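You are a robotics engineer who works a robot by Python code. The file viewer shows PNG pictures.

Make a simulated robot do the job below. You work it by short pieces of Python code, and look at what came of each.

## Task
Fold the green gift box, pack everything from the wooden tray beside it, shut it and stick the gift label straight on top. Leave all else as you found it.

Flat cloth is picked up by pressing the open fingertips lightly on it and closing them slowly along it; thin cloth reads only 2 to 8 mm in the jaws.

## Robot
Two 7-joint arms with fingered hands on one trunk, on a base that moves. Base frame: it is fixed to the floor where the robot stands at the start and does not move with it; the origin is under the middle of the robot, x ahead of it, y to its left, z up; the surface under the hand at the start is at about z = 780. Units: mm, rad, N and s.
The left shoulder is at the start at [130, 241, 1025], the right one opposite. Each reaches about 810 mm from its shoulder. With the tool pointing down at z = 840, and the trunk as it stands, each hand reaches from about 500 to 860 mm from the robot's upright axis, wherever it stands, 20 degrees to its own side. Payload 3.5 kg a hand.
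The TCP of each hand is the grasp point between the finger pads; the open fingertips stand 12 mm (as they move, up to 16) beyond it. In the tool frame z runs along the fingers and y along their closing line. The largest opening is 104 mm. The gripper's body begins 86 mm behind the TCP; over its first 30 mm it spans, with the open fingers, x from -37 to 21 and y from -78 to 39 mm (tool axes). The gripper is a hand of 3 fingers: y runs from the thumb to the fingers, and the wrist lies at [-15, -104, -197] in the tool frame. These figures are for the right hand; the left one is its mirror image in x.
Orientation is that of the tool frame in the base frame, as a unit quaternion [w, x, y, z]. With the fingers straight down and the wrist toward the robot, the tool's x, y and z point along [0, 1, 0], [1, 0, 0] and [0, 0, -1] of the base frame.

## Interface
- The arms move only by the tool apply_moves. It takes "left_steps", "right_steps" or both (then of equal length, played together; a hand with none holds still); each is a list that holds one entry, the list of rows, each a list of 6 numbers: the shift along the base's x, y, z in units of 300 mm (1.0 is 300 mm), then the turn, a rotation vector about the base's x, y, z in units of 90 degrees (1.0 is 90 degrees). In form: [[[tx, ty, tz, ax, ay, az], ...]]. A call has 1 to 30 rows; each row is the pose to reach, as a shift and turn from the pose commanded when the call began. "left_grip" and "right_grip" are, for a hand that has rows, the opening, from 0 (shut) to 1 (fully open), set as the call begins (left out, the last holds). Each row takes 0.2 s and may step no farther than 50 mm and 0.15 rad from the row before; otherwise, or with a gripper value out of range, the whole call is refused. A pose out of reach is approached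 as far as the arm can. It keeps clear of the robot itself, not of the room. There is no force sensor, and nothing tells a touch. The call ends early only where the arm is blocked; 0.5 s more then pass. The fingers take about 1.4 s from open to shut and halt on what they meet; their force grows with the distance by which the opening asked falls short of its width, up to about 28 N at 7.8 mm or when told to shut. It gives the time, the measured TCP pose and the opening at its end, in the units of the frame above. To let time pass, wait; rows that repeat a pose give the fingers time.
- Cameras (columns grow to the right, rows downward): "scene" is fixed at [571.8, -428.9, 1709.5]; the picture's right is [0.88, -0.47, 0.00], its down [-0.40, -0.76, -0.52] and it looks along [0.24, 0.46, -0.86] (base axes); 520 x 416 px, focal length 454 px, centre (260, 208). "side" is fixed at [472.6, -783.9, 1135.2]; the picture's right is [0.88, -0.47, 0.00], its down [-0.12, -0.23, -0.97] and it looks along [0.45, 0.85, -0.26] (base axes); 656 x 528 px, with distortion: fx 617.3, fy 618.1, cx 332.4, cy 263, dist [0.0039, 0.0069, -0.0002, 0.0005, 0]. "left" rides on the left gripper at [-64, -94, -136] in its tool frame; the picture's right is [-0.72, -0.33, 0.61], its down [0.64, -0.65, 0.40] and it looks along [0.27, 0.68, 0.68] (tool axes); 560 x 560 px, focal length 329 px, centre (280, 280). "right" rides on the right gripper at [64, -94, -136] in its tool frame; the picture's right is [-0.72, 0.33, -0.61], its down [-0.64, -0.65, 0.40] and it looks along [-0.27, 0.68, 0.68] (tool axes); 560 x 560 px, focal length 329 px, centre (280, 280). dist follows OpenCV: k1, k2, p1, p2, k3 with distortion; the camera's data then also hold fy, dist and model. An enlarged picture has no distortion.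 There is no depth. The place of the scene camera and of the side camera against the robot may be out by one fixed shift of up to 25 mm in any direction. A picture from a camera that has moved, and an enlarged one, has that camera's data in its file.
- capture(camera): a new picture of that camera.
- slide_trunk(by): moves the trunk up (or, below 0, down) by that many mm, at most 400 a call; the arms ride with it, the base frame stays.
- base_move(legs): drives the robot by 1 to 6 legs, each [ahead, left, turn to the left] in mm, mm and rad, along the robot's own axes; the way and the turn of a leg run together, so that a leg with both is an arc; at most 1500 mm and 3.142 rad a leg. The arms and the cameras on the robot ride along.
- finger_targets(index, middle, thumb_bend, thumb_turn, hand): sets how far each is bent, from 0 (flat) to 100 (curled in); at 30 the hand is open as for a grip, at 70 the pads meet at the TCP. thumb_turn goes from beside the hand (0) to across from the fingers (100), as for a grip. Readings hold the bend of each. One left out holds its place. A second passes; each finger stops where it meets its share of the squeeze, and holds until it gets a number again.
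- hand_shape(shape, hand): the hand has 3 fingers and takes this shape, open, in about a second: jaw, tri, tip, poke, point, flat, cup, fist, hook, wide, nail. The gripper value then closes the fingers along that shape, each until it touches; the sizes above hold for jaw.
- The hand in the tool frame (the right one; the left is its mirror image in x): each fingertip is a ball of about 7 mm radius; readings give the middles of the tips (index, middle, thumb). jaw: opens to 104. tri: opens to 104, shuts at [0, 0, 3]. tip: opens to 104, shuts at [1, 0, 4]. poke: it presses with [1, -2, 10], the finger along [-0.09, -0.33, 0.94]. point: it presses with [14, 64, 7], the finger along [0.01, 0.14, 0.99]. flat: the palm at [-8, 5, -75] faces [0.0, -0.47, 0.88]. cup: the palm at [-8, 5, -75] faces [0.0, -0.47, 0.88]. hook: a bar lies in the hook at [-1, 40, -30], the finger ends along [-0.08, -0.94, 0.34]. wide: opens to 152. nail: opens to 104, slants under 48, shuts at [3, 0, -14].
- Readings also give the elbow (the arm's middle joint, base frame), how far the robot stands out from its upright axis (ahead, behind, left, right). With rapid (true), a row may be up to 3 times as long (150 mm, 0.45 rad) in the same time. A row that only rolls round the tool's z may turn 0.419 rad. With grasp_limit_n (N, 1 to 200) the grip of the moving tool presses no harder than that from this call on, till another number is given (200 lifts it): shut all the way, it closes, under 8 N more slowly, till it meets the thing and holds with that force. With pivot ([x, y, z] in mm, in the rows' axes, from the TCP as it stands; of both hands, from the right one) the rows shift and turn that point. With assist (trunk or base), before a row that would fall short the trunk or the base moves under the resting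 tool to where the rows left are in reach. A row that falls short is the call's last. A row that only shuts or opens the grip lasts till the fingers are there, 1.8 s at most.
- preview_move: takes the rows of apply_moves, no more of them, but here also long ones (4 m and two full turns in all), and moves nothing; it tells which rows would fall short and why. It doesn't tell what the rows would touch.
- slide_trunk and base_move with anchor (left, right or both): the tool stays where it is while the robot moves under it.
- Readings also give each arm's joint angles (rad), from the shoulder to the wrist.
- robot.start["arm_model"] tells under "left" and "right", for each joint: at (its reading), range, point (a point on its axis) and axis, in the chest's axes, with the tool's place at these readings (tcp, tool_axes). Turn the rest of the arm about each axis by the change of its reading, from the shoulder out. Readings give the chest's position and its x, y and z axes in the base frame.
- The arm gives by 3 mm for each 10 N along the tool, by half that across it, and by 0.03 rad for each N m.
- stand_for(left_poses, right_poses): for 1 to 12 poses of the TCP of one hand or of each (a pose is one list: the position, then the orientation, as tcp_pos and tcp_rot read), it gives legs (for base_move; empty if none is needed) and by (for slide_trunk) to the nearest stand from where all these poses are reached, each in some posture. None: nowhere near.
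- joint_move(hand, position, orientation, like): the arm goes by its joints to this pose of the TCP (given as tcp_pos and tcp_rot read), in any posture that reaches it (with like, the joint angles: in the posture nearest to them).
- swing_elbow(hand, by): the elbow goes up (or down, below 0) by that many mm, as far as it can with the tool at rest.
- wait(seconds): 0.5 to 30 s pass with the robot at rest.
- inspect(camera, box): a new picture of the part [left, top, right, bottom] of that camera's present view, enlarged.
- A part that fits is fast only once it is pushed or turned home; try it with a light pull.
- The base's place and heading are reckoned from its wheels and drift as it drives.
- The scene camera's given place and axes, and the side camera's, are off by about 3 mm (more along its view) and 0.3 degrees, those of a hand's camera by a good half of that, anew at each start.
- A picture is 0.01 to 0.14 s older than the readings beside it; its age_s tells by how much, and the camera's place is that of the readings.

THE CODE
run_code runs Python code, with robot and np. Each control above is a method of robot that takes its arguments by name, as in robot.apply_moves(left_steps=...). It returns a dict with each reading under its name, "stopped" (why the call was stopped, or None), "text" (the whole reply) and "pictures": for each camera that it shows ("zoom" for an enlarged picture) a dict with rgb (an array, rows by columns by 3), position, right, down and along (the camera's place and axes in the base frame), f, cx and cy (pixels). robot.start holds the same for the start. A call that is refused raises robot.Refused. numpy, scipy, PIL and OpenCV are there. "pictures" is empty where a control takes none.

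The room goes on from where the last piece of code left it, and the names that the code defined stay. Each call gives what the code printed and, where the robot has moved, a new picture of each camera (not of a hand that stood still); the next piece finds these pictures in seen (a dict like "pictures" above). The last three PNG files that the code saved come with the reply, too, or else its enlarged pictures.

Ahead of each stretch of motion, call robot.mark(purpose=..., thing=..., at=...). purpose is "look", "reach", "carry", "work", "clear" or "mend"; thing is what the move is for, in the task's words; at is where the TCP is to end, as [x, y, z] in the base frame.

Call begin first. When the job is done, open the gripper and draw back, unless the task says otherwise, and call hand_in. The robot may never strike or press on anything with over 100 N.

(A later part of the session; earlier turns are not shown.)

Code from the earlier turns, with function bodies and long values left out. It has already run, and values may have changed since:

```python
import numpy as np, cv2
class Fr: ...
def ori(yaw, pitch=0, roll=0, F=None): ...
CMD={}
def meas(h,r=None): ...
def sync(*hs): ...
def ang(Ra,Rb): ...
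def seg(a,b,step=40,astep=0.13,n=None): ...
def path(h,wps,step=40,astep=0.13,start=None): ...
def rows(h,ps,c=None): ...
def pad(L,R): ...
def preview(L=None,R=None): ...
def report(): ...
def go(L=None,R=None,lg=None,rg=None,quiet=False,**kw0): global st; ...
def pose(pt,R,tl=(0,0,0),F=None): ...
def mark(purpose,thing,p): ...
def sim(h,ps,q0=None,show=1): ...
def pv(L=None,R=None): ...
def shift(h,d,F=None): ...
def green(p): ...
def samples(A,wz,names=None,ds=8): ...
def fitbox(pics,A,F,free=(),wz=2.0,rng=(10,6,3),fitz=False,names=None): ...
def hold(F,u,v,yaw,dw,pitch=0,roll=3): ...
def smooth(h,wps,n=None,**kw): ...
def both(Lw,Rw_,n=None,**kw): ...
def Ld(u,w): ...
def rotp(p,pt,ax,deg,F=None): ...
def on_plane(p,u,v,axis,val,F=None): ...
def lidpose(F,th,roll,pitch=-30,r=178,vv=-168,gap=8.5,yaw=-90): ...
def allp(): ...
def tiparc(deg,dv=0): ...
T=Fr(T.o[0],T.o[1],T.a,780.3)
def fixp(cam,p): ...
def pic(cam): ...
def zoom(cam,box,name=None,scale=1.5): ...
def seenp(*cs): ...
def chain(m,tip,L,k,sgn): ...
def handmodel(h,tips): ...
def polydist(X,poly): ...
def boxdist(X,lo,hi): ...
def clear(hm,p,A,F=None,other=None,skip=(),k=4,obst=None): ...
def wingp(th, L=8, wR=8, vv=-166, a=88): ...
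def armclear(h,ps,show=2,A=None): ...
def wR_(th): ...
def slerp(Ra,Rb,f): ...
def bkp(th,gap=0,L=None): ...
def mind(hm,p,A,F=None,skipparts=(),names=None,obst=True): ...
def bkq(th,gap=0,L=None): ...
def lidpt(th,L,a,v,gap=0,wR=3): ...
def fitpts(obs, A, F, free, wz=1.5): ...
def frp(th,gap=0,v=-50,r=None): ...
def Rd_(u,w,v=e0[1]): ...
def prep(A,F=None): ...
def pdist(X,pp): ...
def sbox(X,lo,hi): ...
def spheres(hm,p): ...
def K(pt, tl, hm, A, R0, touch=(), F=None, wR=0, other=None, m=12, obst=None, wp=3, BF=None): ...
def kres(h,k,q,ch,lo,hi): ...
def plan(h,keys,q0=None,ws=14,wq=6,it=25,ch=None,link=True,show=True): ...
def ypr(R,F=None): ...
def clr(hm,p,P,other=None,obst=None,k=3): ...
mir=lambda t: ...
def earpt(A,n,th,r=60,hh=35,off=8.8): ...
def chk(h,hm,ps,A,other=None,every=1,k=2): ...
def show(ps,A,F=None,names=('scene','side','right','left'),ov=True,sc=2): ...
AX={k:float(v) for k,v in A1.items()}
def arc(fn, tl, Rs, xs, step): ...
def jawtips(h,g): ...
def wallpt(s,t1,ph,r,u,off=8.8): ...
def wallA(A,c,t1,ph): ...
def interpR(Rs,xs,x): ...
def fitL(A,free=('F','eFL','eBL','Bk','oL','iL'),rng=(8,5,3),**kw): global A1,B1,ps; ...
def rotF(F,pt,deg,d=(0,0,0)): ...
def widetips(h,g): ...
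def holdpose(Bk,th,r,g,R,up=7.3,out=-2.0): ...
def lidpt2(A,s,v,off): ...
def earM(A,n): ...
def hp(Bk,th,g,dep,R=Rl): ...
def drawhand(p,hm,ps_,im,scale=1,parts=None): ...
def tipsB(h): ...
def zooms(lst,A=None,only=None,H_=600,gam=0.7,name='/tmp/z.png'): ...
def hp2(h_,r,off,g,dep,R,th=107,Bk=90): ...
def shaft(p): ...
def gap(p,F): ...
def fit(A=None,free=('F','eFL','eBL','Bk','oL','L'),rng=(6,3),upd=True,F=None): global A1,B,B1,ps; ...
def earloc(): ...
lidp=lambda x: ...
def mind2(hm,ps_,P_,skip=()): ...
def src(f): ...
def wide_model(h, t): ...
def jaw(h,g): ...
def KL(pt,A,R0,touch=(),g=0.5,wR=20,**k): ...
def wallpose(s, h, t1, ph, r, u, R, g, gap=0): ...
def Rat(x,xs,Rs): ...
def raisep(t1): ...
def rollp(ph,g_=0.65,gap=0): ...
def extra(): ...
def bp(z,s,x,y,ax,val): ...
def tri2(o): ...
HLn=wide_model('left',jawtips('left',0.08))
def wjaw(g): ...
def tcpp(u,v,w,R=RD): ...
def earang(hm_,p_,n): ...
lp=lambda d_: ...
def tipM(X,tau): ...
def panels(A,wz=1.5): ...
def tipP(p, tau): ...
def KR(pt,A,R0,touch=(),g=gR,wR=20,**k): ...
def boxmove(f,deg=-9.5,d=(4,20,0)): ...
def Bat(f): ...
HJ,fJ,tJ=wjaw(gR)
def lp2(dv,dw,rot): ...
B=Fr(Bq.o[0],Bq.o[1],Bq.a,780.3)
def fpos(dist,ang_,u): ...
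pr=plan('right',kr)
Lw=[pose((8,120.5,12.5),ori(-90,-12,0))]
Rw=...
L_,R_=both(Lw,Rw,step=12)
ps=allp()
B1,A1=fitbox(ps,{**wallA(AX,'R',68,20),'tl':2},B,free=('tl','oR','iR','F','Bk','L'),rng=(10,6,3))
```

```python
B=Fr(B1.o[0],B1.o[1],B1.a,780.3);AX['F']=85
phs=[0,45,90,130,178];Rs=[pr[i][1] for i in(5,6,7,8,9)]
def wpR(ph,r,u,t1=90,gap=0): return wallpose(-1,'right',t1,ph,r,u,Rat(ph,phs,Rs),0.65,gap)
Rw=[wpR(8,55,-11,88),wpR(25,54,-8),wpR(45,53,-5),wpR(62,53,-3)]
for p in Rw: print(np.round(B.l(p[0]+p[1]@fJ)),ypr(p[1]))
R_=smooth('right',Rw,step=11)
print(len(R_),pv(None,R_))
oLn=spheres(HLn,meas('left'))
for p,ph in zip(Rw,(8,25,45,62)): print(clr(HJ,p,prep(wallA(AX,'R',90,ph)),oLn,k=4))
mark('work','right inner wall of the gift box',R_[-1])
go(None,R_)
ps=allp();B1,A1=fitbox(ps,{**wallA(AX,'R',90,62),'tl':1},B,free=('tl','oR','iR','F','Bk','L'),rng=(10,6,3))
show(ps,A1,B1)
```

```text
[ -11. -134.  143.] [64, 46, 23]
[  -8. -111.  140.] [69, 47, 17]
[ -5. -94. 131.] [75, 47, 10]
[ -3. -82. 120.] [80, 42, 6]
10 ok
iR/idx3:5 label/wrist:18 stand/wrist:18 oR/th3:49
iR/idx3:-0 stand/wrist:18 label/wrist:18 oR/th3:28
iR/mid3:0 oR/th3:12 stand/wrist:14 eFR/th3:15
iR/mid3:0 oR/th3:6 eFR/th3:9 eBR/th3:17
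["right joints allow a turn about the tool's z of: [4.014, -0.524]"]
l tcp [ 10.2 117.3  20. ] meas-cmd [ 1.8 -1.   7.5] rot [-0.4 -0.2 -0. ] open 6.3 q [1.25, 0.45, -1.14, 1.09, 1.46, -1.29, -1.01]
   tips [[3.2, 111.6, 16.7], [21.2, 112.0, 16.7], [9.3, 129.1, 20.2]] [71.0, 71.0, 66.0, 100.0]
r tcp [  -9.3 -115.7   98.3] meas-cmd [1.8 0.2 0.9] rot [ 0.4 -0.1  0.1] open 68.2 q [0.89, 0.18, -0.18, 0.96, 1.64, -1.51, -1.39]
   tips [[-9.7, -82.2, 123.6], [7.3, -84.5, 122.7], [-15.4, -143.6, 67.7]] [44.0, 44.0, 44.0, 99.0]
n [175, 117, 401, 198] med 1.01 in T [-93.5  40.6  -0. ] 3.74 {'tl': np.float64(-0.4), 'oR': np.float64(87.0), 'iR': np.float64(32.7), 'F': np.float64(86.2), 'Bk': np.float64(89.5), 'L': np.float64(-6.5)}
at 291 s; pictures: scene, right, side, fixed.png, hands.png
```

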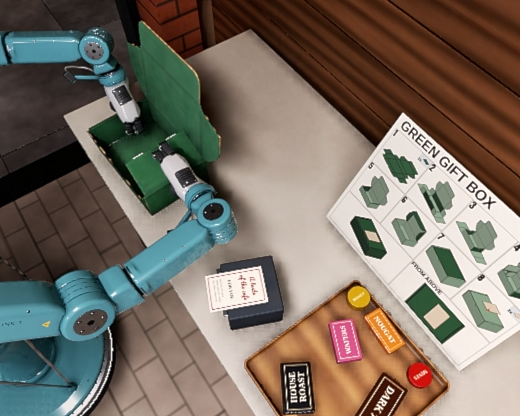

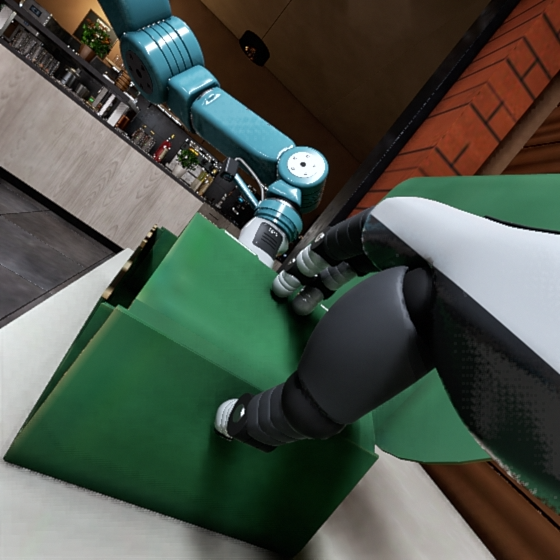

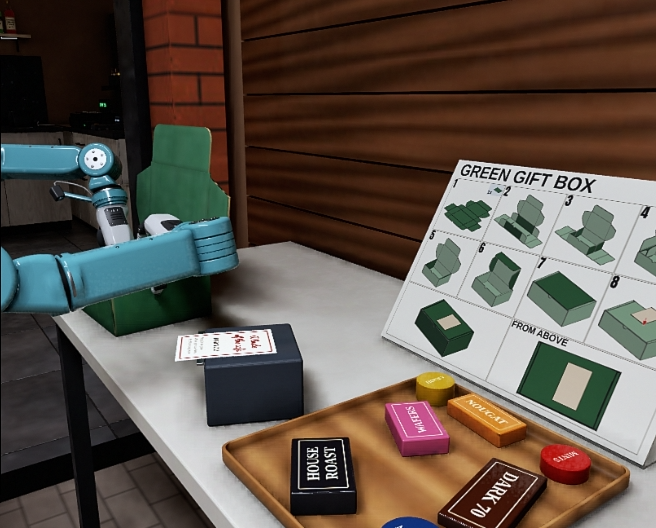

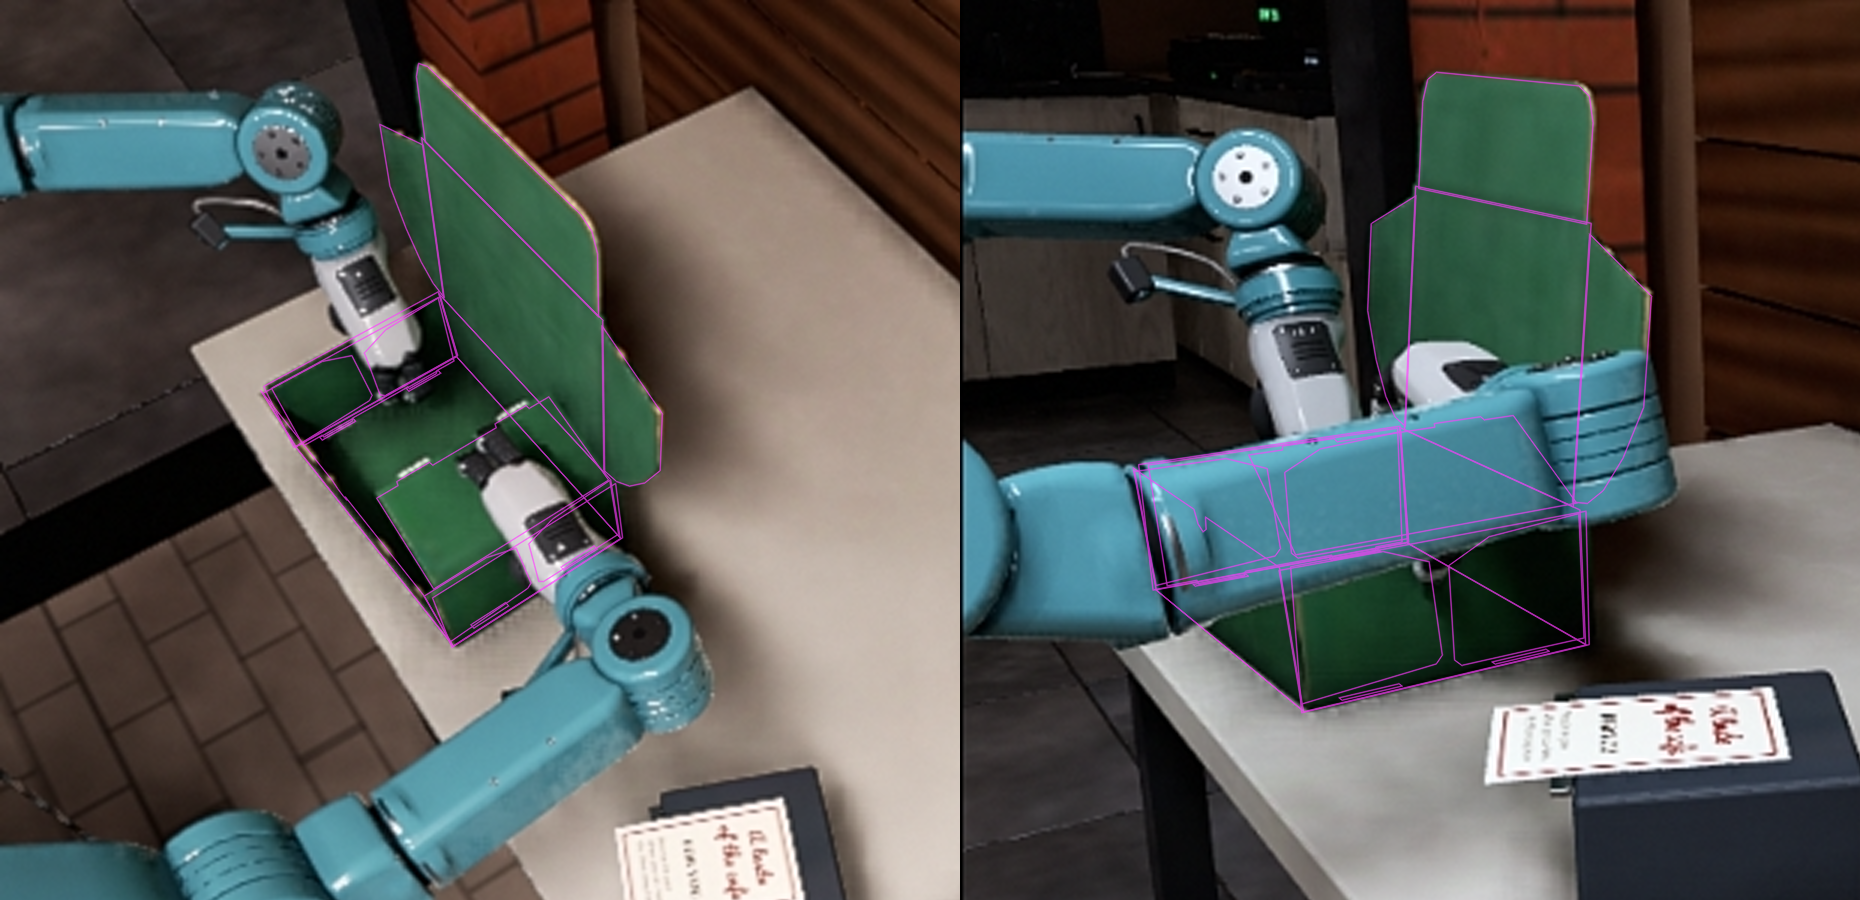

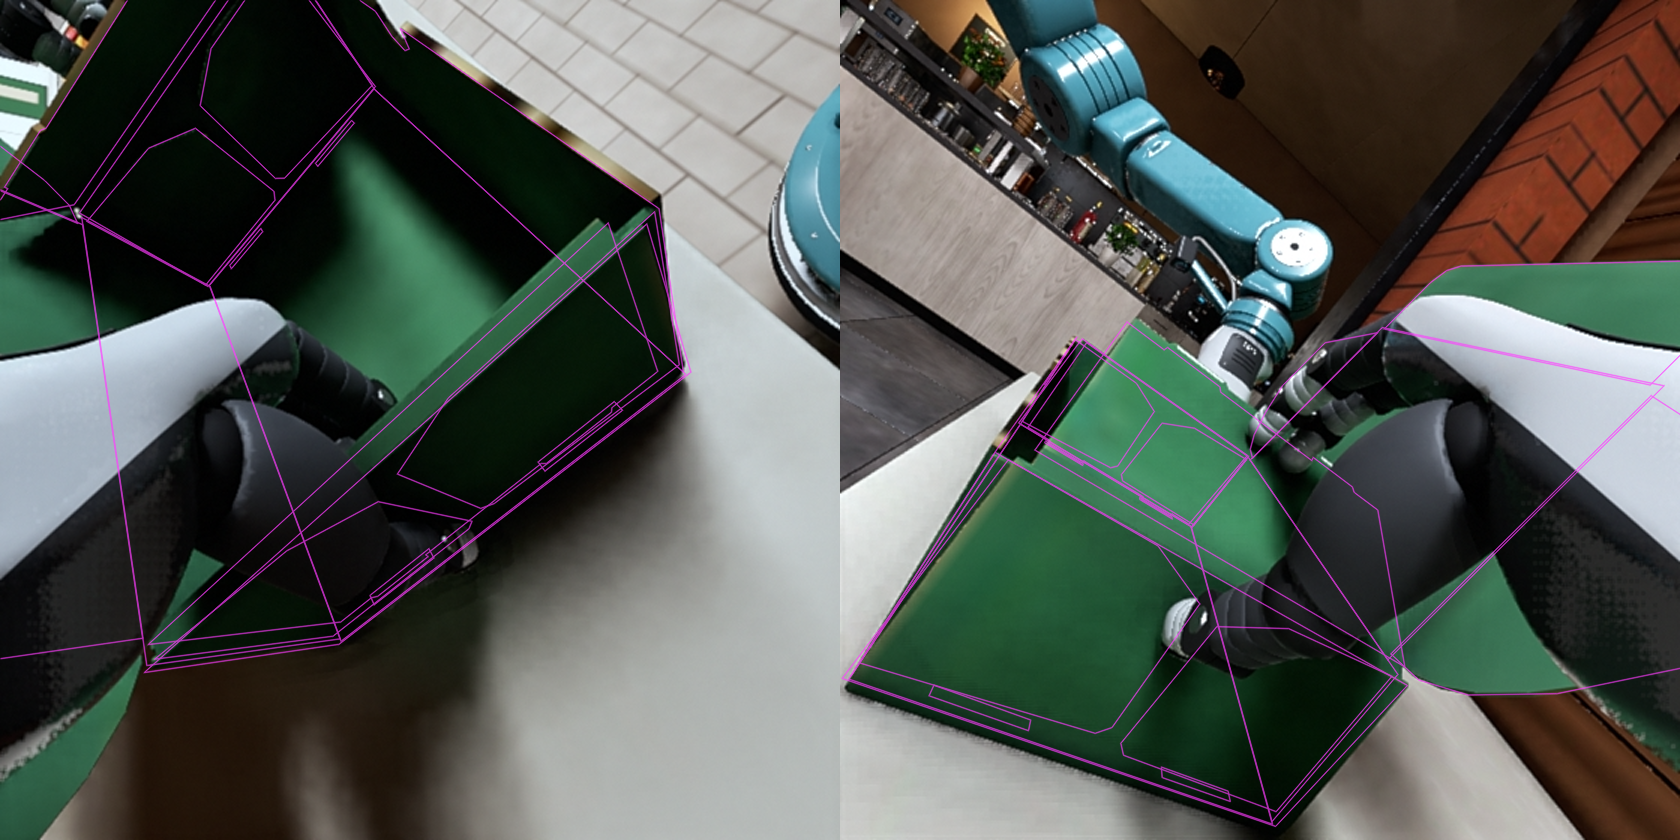

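```python
B=Fr(B1.o[0],B1.o[1],B1.a,780.3)
PH=(76,90,107,124)
Rw=[wpR(76,52,-2),wpR(90,52,-2),wpR(107,53,-2),wpR(124,55,-2)]
for p,ph in zip(Rw,PH): print(np.round(B.l(p[0])),np.round(B.l(p[0]+p[1]@fJ)),ypr(p[1]),clr(HJ,p,prep(wallA(AX,'R',90,ph)),oLn,k=4))
pL=B.l(CMD['left'][0]);print(pL)
Lw=[(CMD['left'][0]+B.R@np.array([0,0.5,1]),ori(-90,-6,0))]
L_,R_=both(Lw,Rw,step=10)
print(len(R_),pv(L_,R_))
mark('work','right inner wall of the gift box',R_[-1])
go(L_,R_)
ps=allp();B1,A1=fitbox(ps,{**wallA(AX,'R',90,124),'tl':0},B,free=('oR','iR','F','Bk','L'),rng=(10,6,3))
show(ps,A1,B1)
```

```text
[  -9. -111.   88.] [ -2. -76. 108.] [82, 38, 3] iR/mid3:0 oR/th3:4 eFR/th3:7 eBR/th3:13
[  -8. -109.   78.] [ -2. -71.  95.] [85, 34, 0] iR/mid3:0 oR/th3:3 eFR/th3:6 eBR/th3:11
[  -7. -109.   66.] [ -2. -69.  78.] [86, 27, 0] iR/mid3:0 oR/th2:4 eFR/th2:7 eBR/th2:12
[  -7. -112.   54.] [ -2. -71.  61.] [87, 20, 0] iR/mid3:0 oR/th2:8 eFR/th2:11 eBR/th2:14
[  9.77095518 119.19978095  12.5       ]
6 ok
["left joints allow a turn about the tool's z of: [0.524, -3.316]", "right joints allow a turn about the tool's z of: [3.142, -0.524]"]
l tcp [ 11.8 118.6  20.4] meas-cmd [ 2.1 -1.1  6.9] rot [-0.4 -0.2 -0.1] open 6.3 q [1.21, 0.48, -1.08, 1.09, 1.53, -1.26, -1.09]
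   tips [[5.1, 111.9, 16.6], [22.5, 111.6, 17.5], [11.0, 130.3, 19.3]] [71.0, 71.0, 66.0, 100.0]
r tcp [  -5.8 -112.6   54.5] meas-cmd [ 0.9 -0.6  0.6] rot [ 0.2 -0.2  0.2] open 68.4 q [0.97, 0.19, -0.39, 1.0, 1.37, -1.48, -1.33]
   tips [[-9.7, -71.9, 64.5], [7.4, -73.1, 65.0], [-8.5, -150.6, 37.3]] [44.0, 44.0, 44.0, 99.0]
n [244, 158, 380, 342] med 1.09 in T [-92.4  35.9  -0. ] 3.6 {'oR': np.float64(89.2), 'iR': np.float64(59.7), 'F': np.float64(87.3), 'Bk': np.float64(90.8), 'L': np.float64(-7.7)}
at 292 s; pictures: scene, right, left, side, fixed.png, hands.png
```

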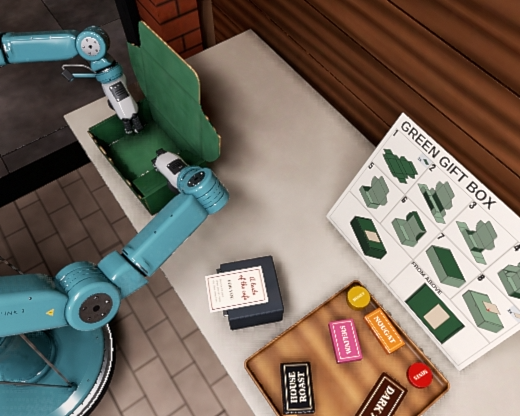

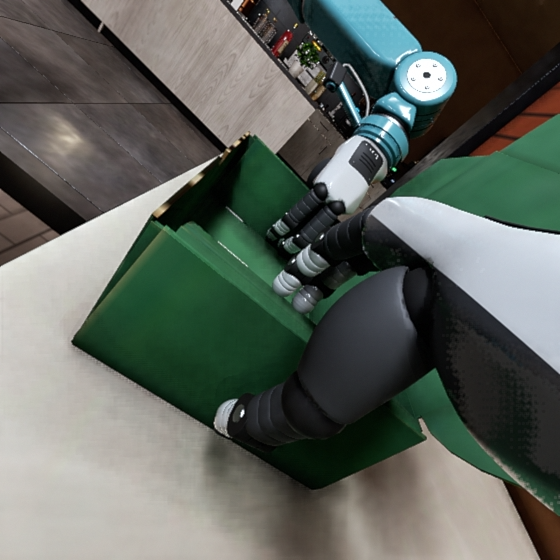

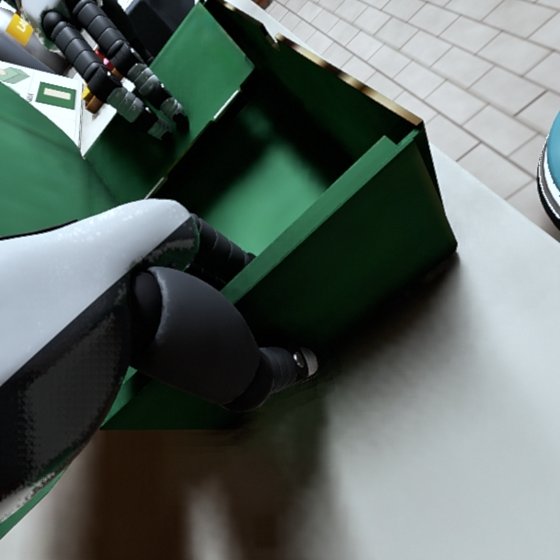

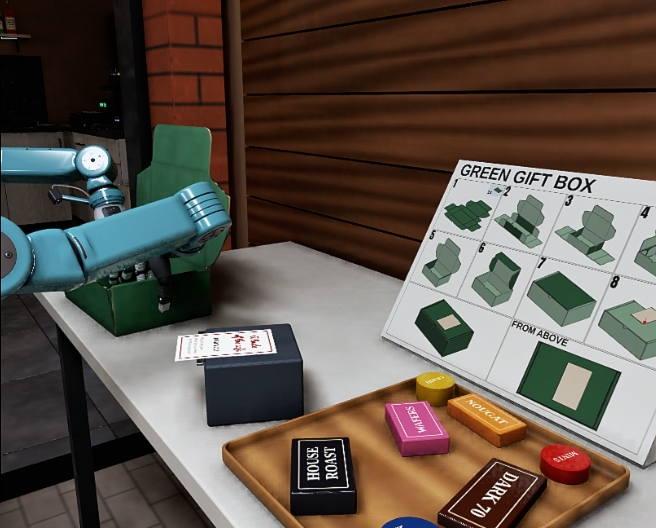

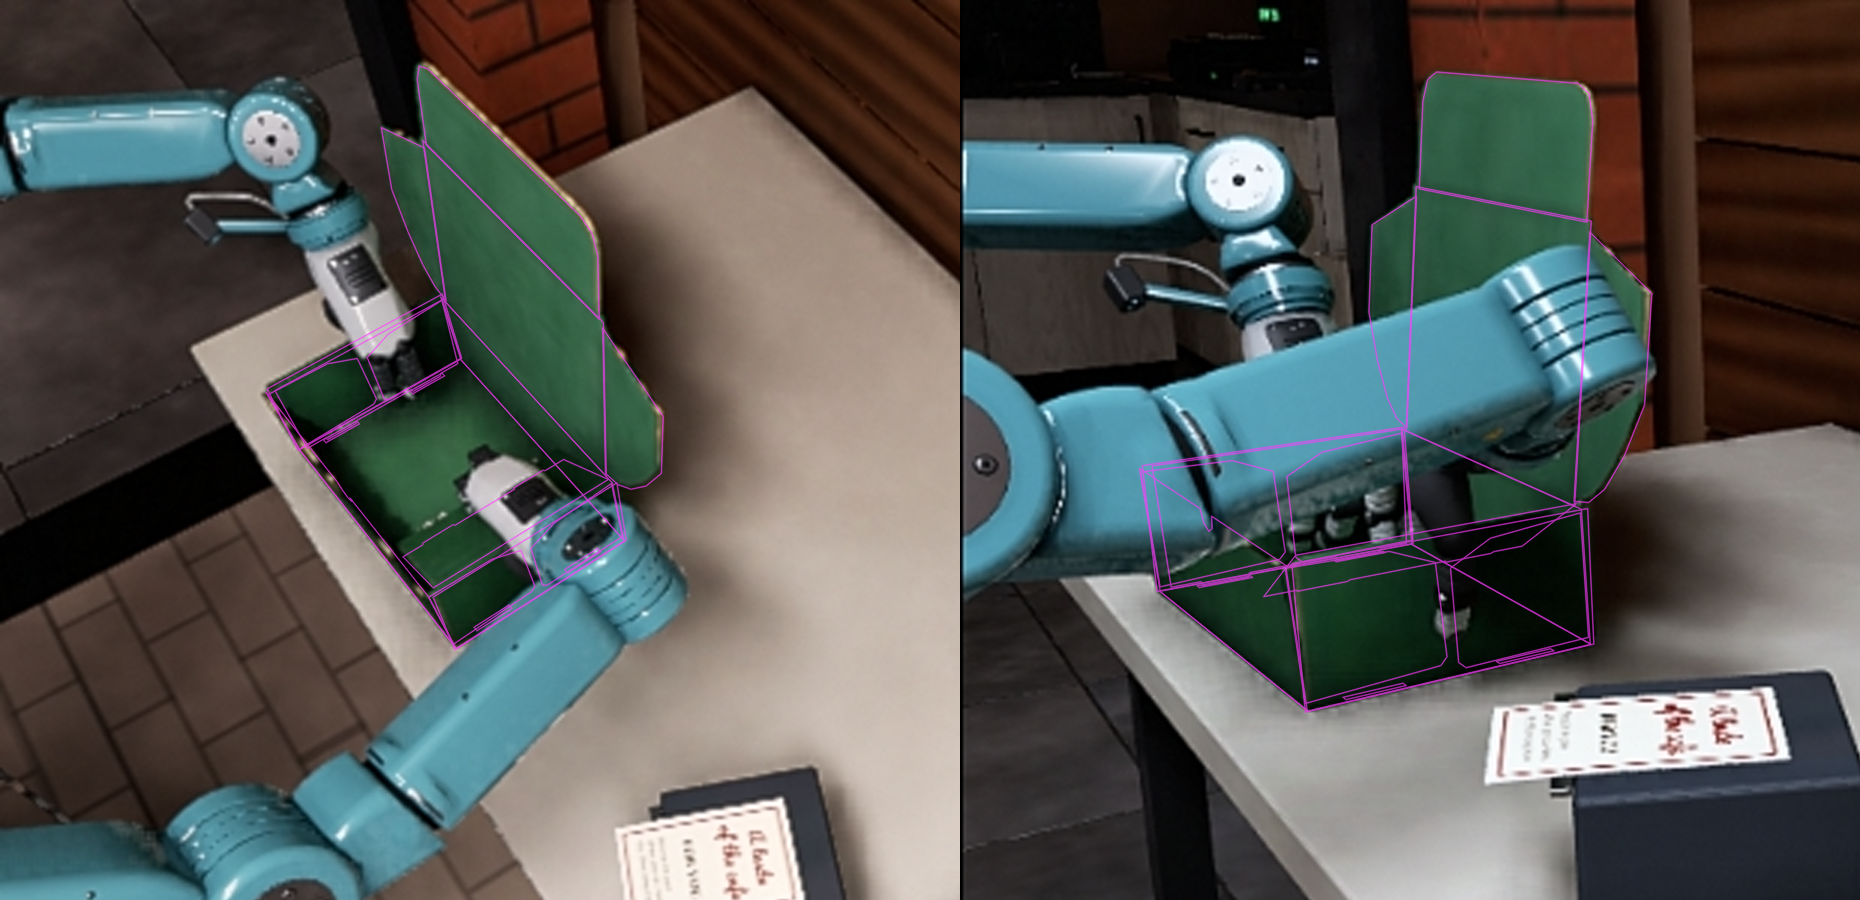

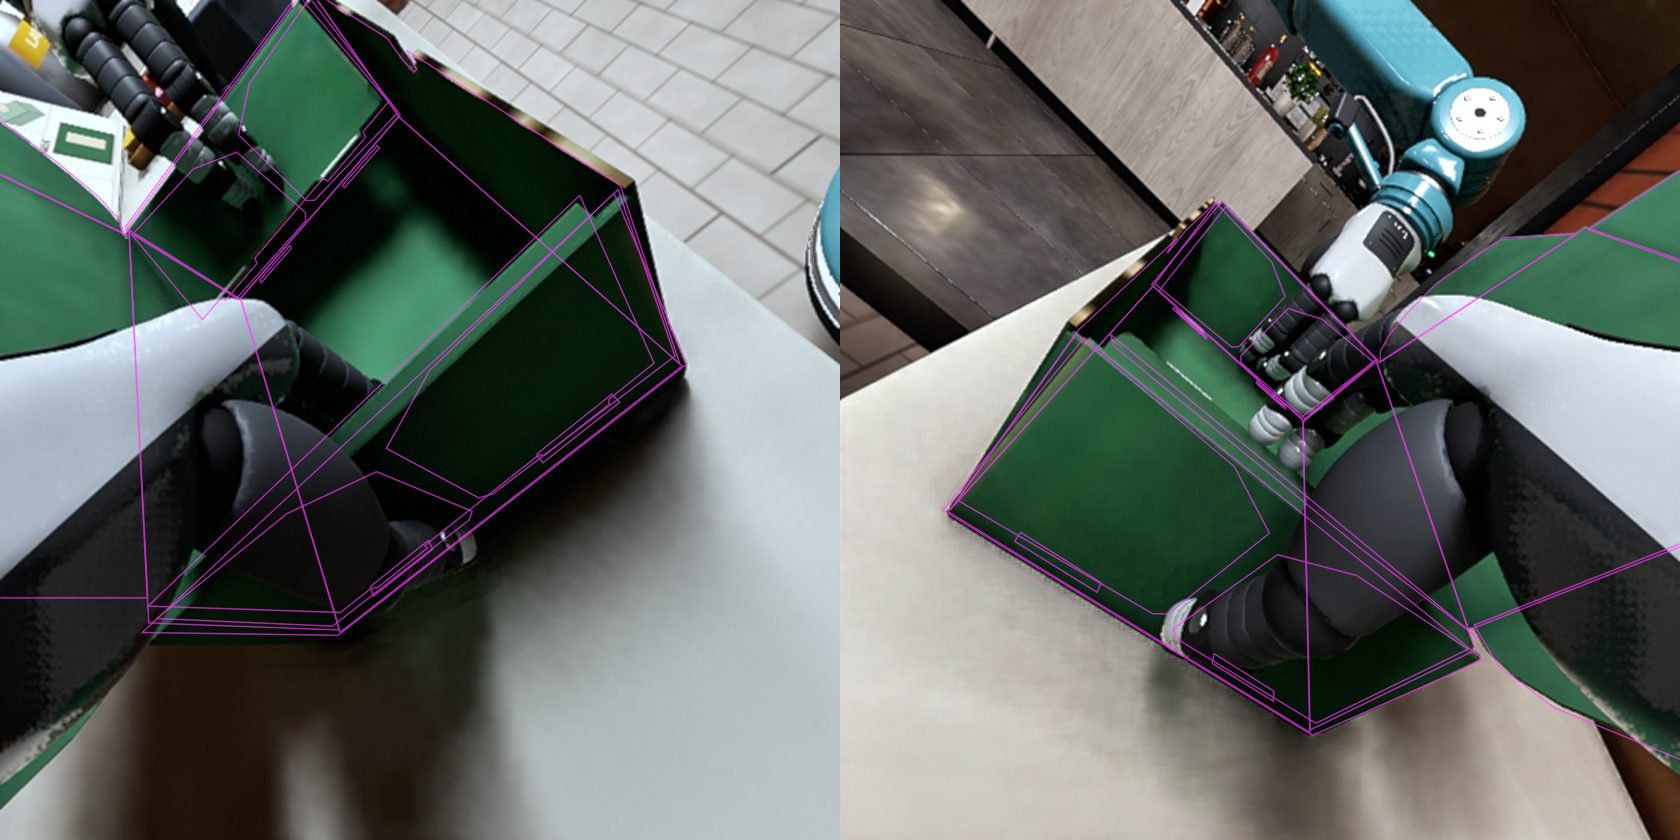

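```python
B=Fr(B1.o[0],B1.o[1],B1.a,780.3);AX['F']=87
Rw=[pose((-5,-114,43),ori(88,13,0)),pose((-5,-121.5,34),ori(90,6,0))]
R_=smooth('right',Rw,n=6)
for p,ph in zip(Rw,(135,148)): print(np.round(B.l(p[0])),np.round(B.l(p[0]+p[1]@fJ)),ypr(p[1]),clr(HJ,p,prep(wallA(AX,'R',90,ph)),oLn,k=4))
print(len(R_),pv(None,R_))
mark('work','right inner wall of the gift box',R_[-1])
go(None,R_,rg=0,grasp_limit_n=200)
ps=allp();show(ps,wallA(AX,'R',90,150),B,ov=False)
```

```text
[  -5. -114.   43.] [ -1. -73.  46.] [88, 13, 0] iR/mid3:-1 oR/th2:10 eFR/th2:13 eBR/th2:15
[  -5. -122.   34.] [ -2. -80.  32.] [90, 6, 0] iR/mid3:-1 oR/th1:11 table/th3:16 eFR/th1:17
6 ok
["right joints allow a turn about the tool's z of: [3.491, -0.349]"]
l tcp [ 11.1 123.4  20.4] meas-cmd [ 2.4 -1.1  6.9] rot [-0.2 -0.3 -0. ] open 6.2 q [1.21, 0.48, -1.08, 1.09, 1.53, -1.26, -1.09]
   tips [[2.7, 117.4, 17.2], [21.8, 116.5, 17.5], [10.2, 135.1, 19.4]] [71.0, 71.0, 66.0, 100.0]
r tcp [  -5.7 -120.5   35.1] meas-cmd [-0.7  1.   1.1] rot [ 0.2 -0.3  0. ] open 56.2 q [1.04, 0.18, -0.52, 0.96, 1.23, -1.51, -1.3]
   tips [[-11.9, -78.4, 35.0], [5.2, -78.8, 35.6], [-5.2, -146.8, 29.4]] [43.0, 43.0, 50.0, 100.0]
at 296 s; pictures: scene, right, side, fixed.png, hands.png
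```

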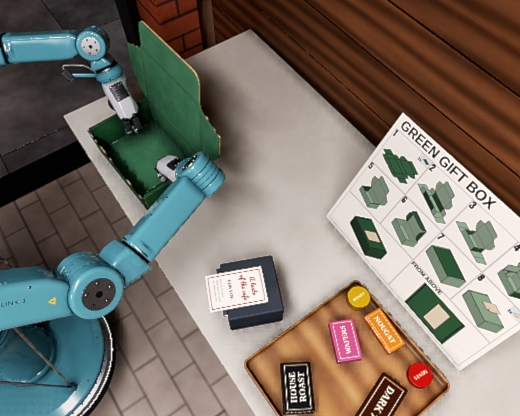

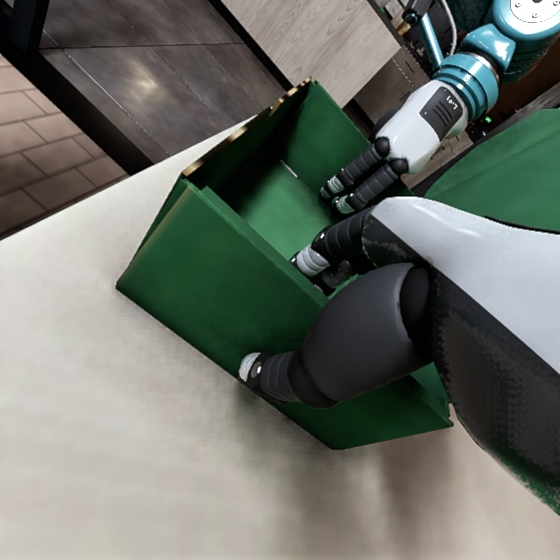

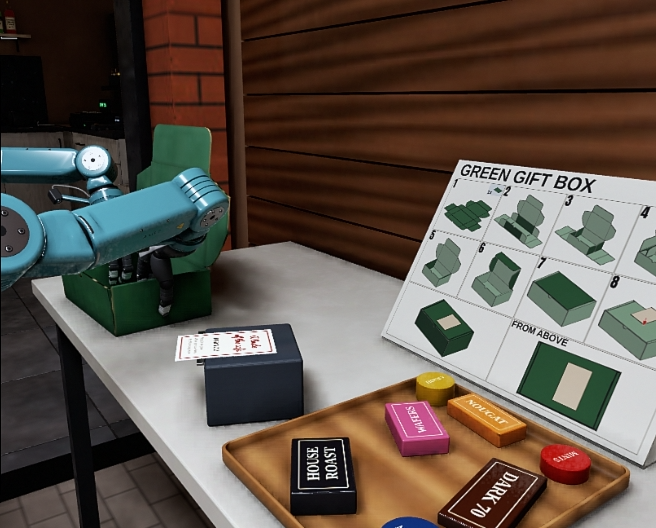

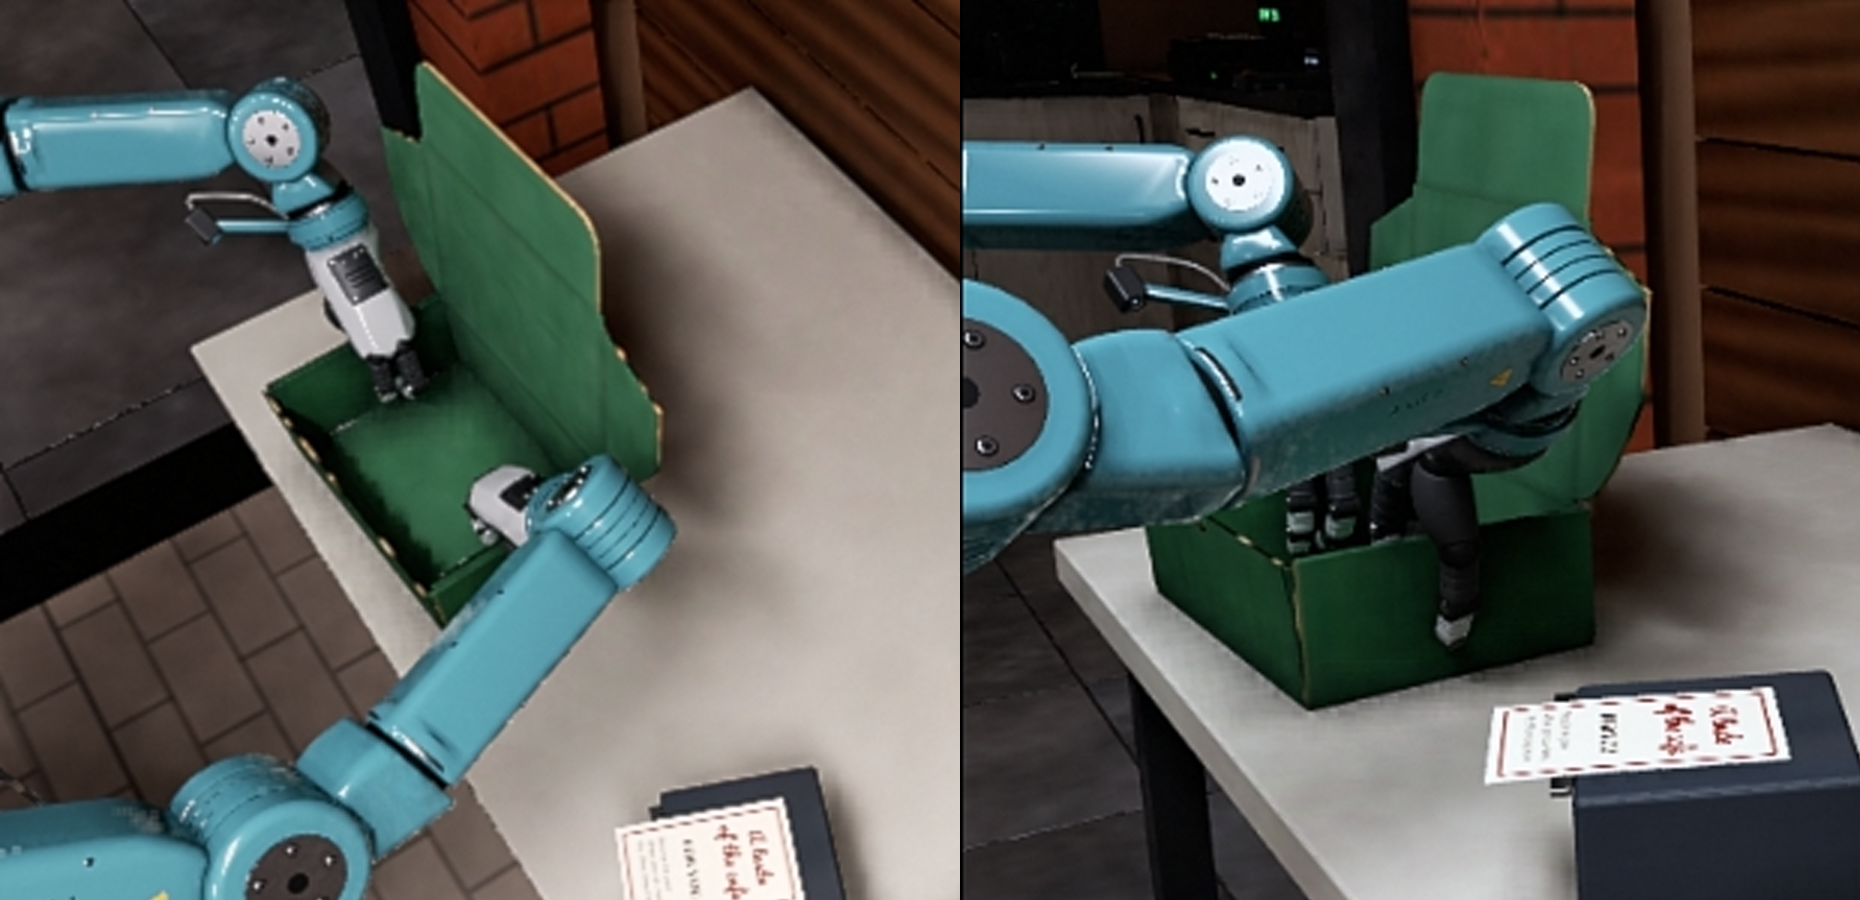

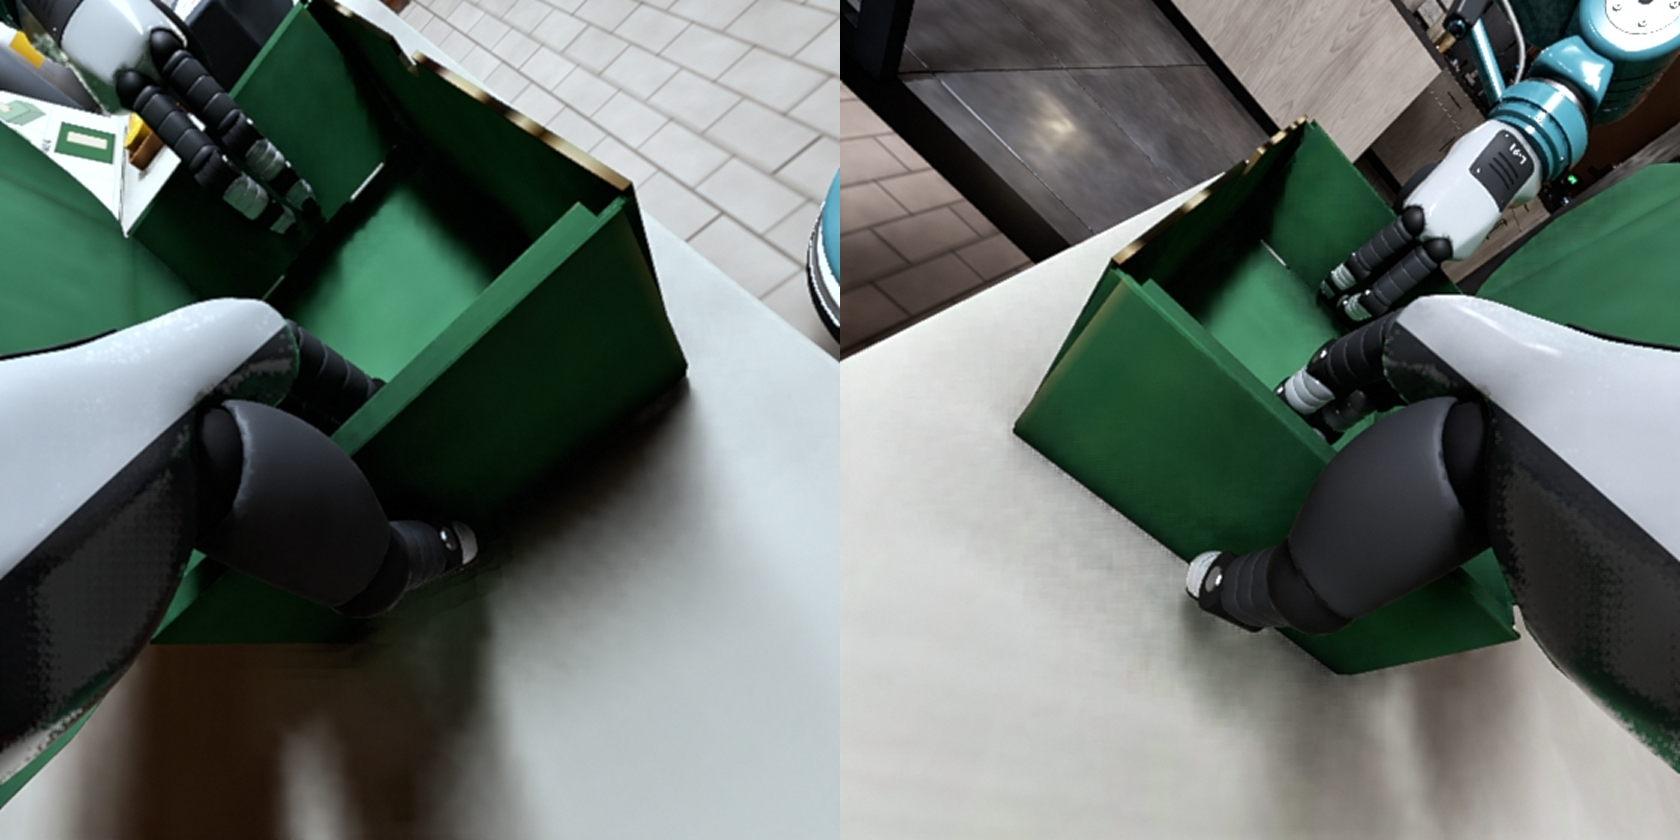

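```python
robot.mark(purpose='work',thing='right inner wall of the gift box',at=[float(x) for x in CMD['right'][0]])
st=robot.finger_targets(index=70,middle=70,hand='right');extra();report()
ps=allp();B1,A1=fitbox(ps,{**wallA(AX,'R',88,170),'tl':0},B,free=('oR','iR','F','Bk','L'),rng=(6,3))
show(ps,A1,B1,ov=False)
```

```text
[]
l tcp [ 11.1 123.3  20.4] meas-cmd [ 2.4 -1.2  6.9] rot [-0.1 -0.2 -0. ] open 6.2 q [1.21, 0.48, -1.08, 1.09, 1.53, -1.26, -1.09]
   tips [[2.7, 117.3, 17.2], [21.8, 116.4, 17.5], [10.2, 135.0, 19.4]] [71.0, 71.0, 65.0, 100.0]
r tcp [  -4.7 -122.2   35. ] meas-cmd [ 0.3 -0.7  1. ] rot [ 0.1 -0.2 -0.1] open 30.7 q [1.04, 0.18, -0.52, 0.96, 1.23, -1.51, -1.3]
   tips [[-11.8, -90.2, 32.8], [6.9, -89.6, 33.1], [-5.0, -135.6, 30.3]] [51.0, 50.0, 66.0, 100.0]
n [263, 136, 326, 412] med 1.13 in T [-93.5  34.8   0. ] 3.31 {'oR': np.float64(89.4), 'iR': np.float64(1160.6), 'F': np.float64(88.2), 'Bk': np.float64(91.6), 'L': np.float64(-9.2)}
at 296 s; pictures: scene, right, side, fixed.png, hands.png
```

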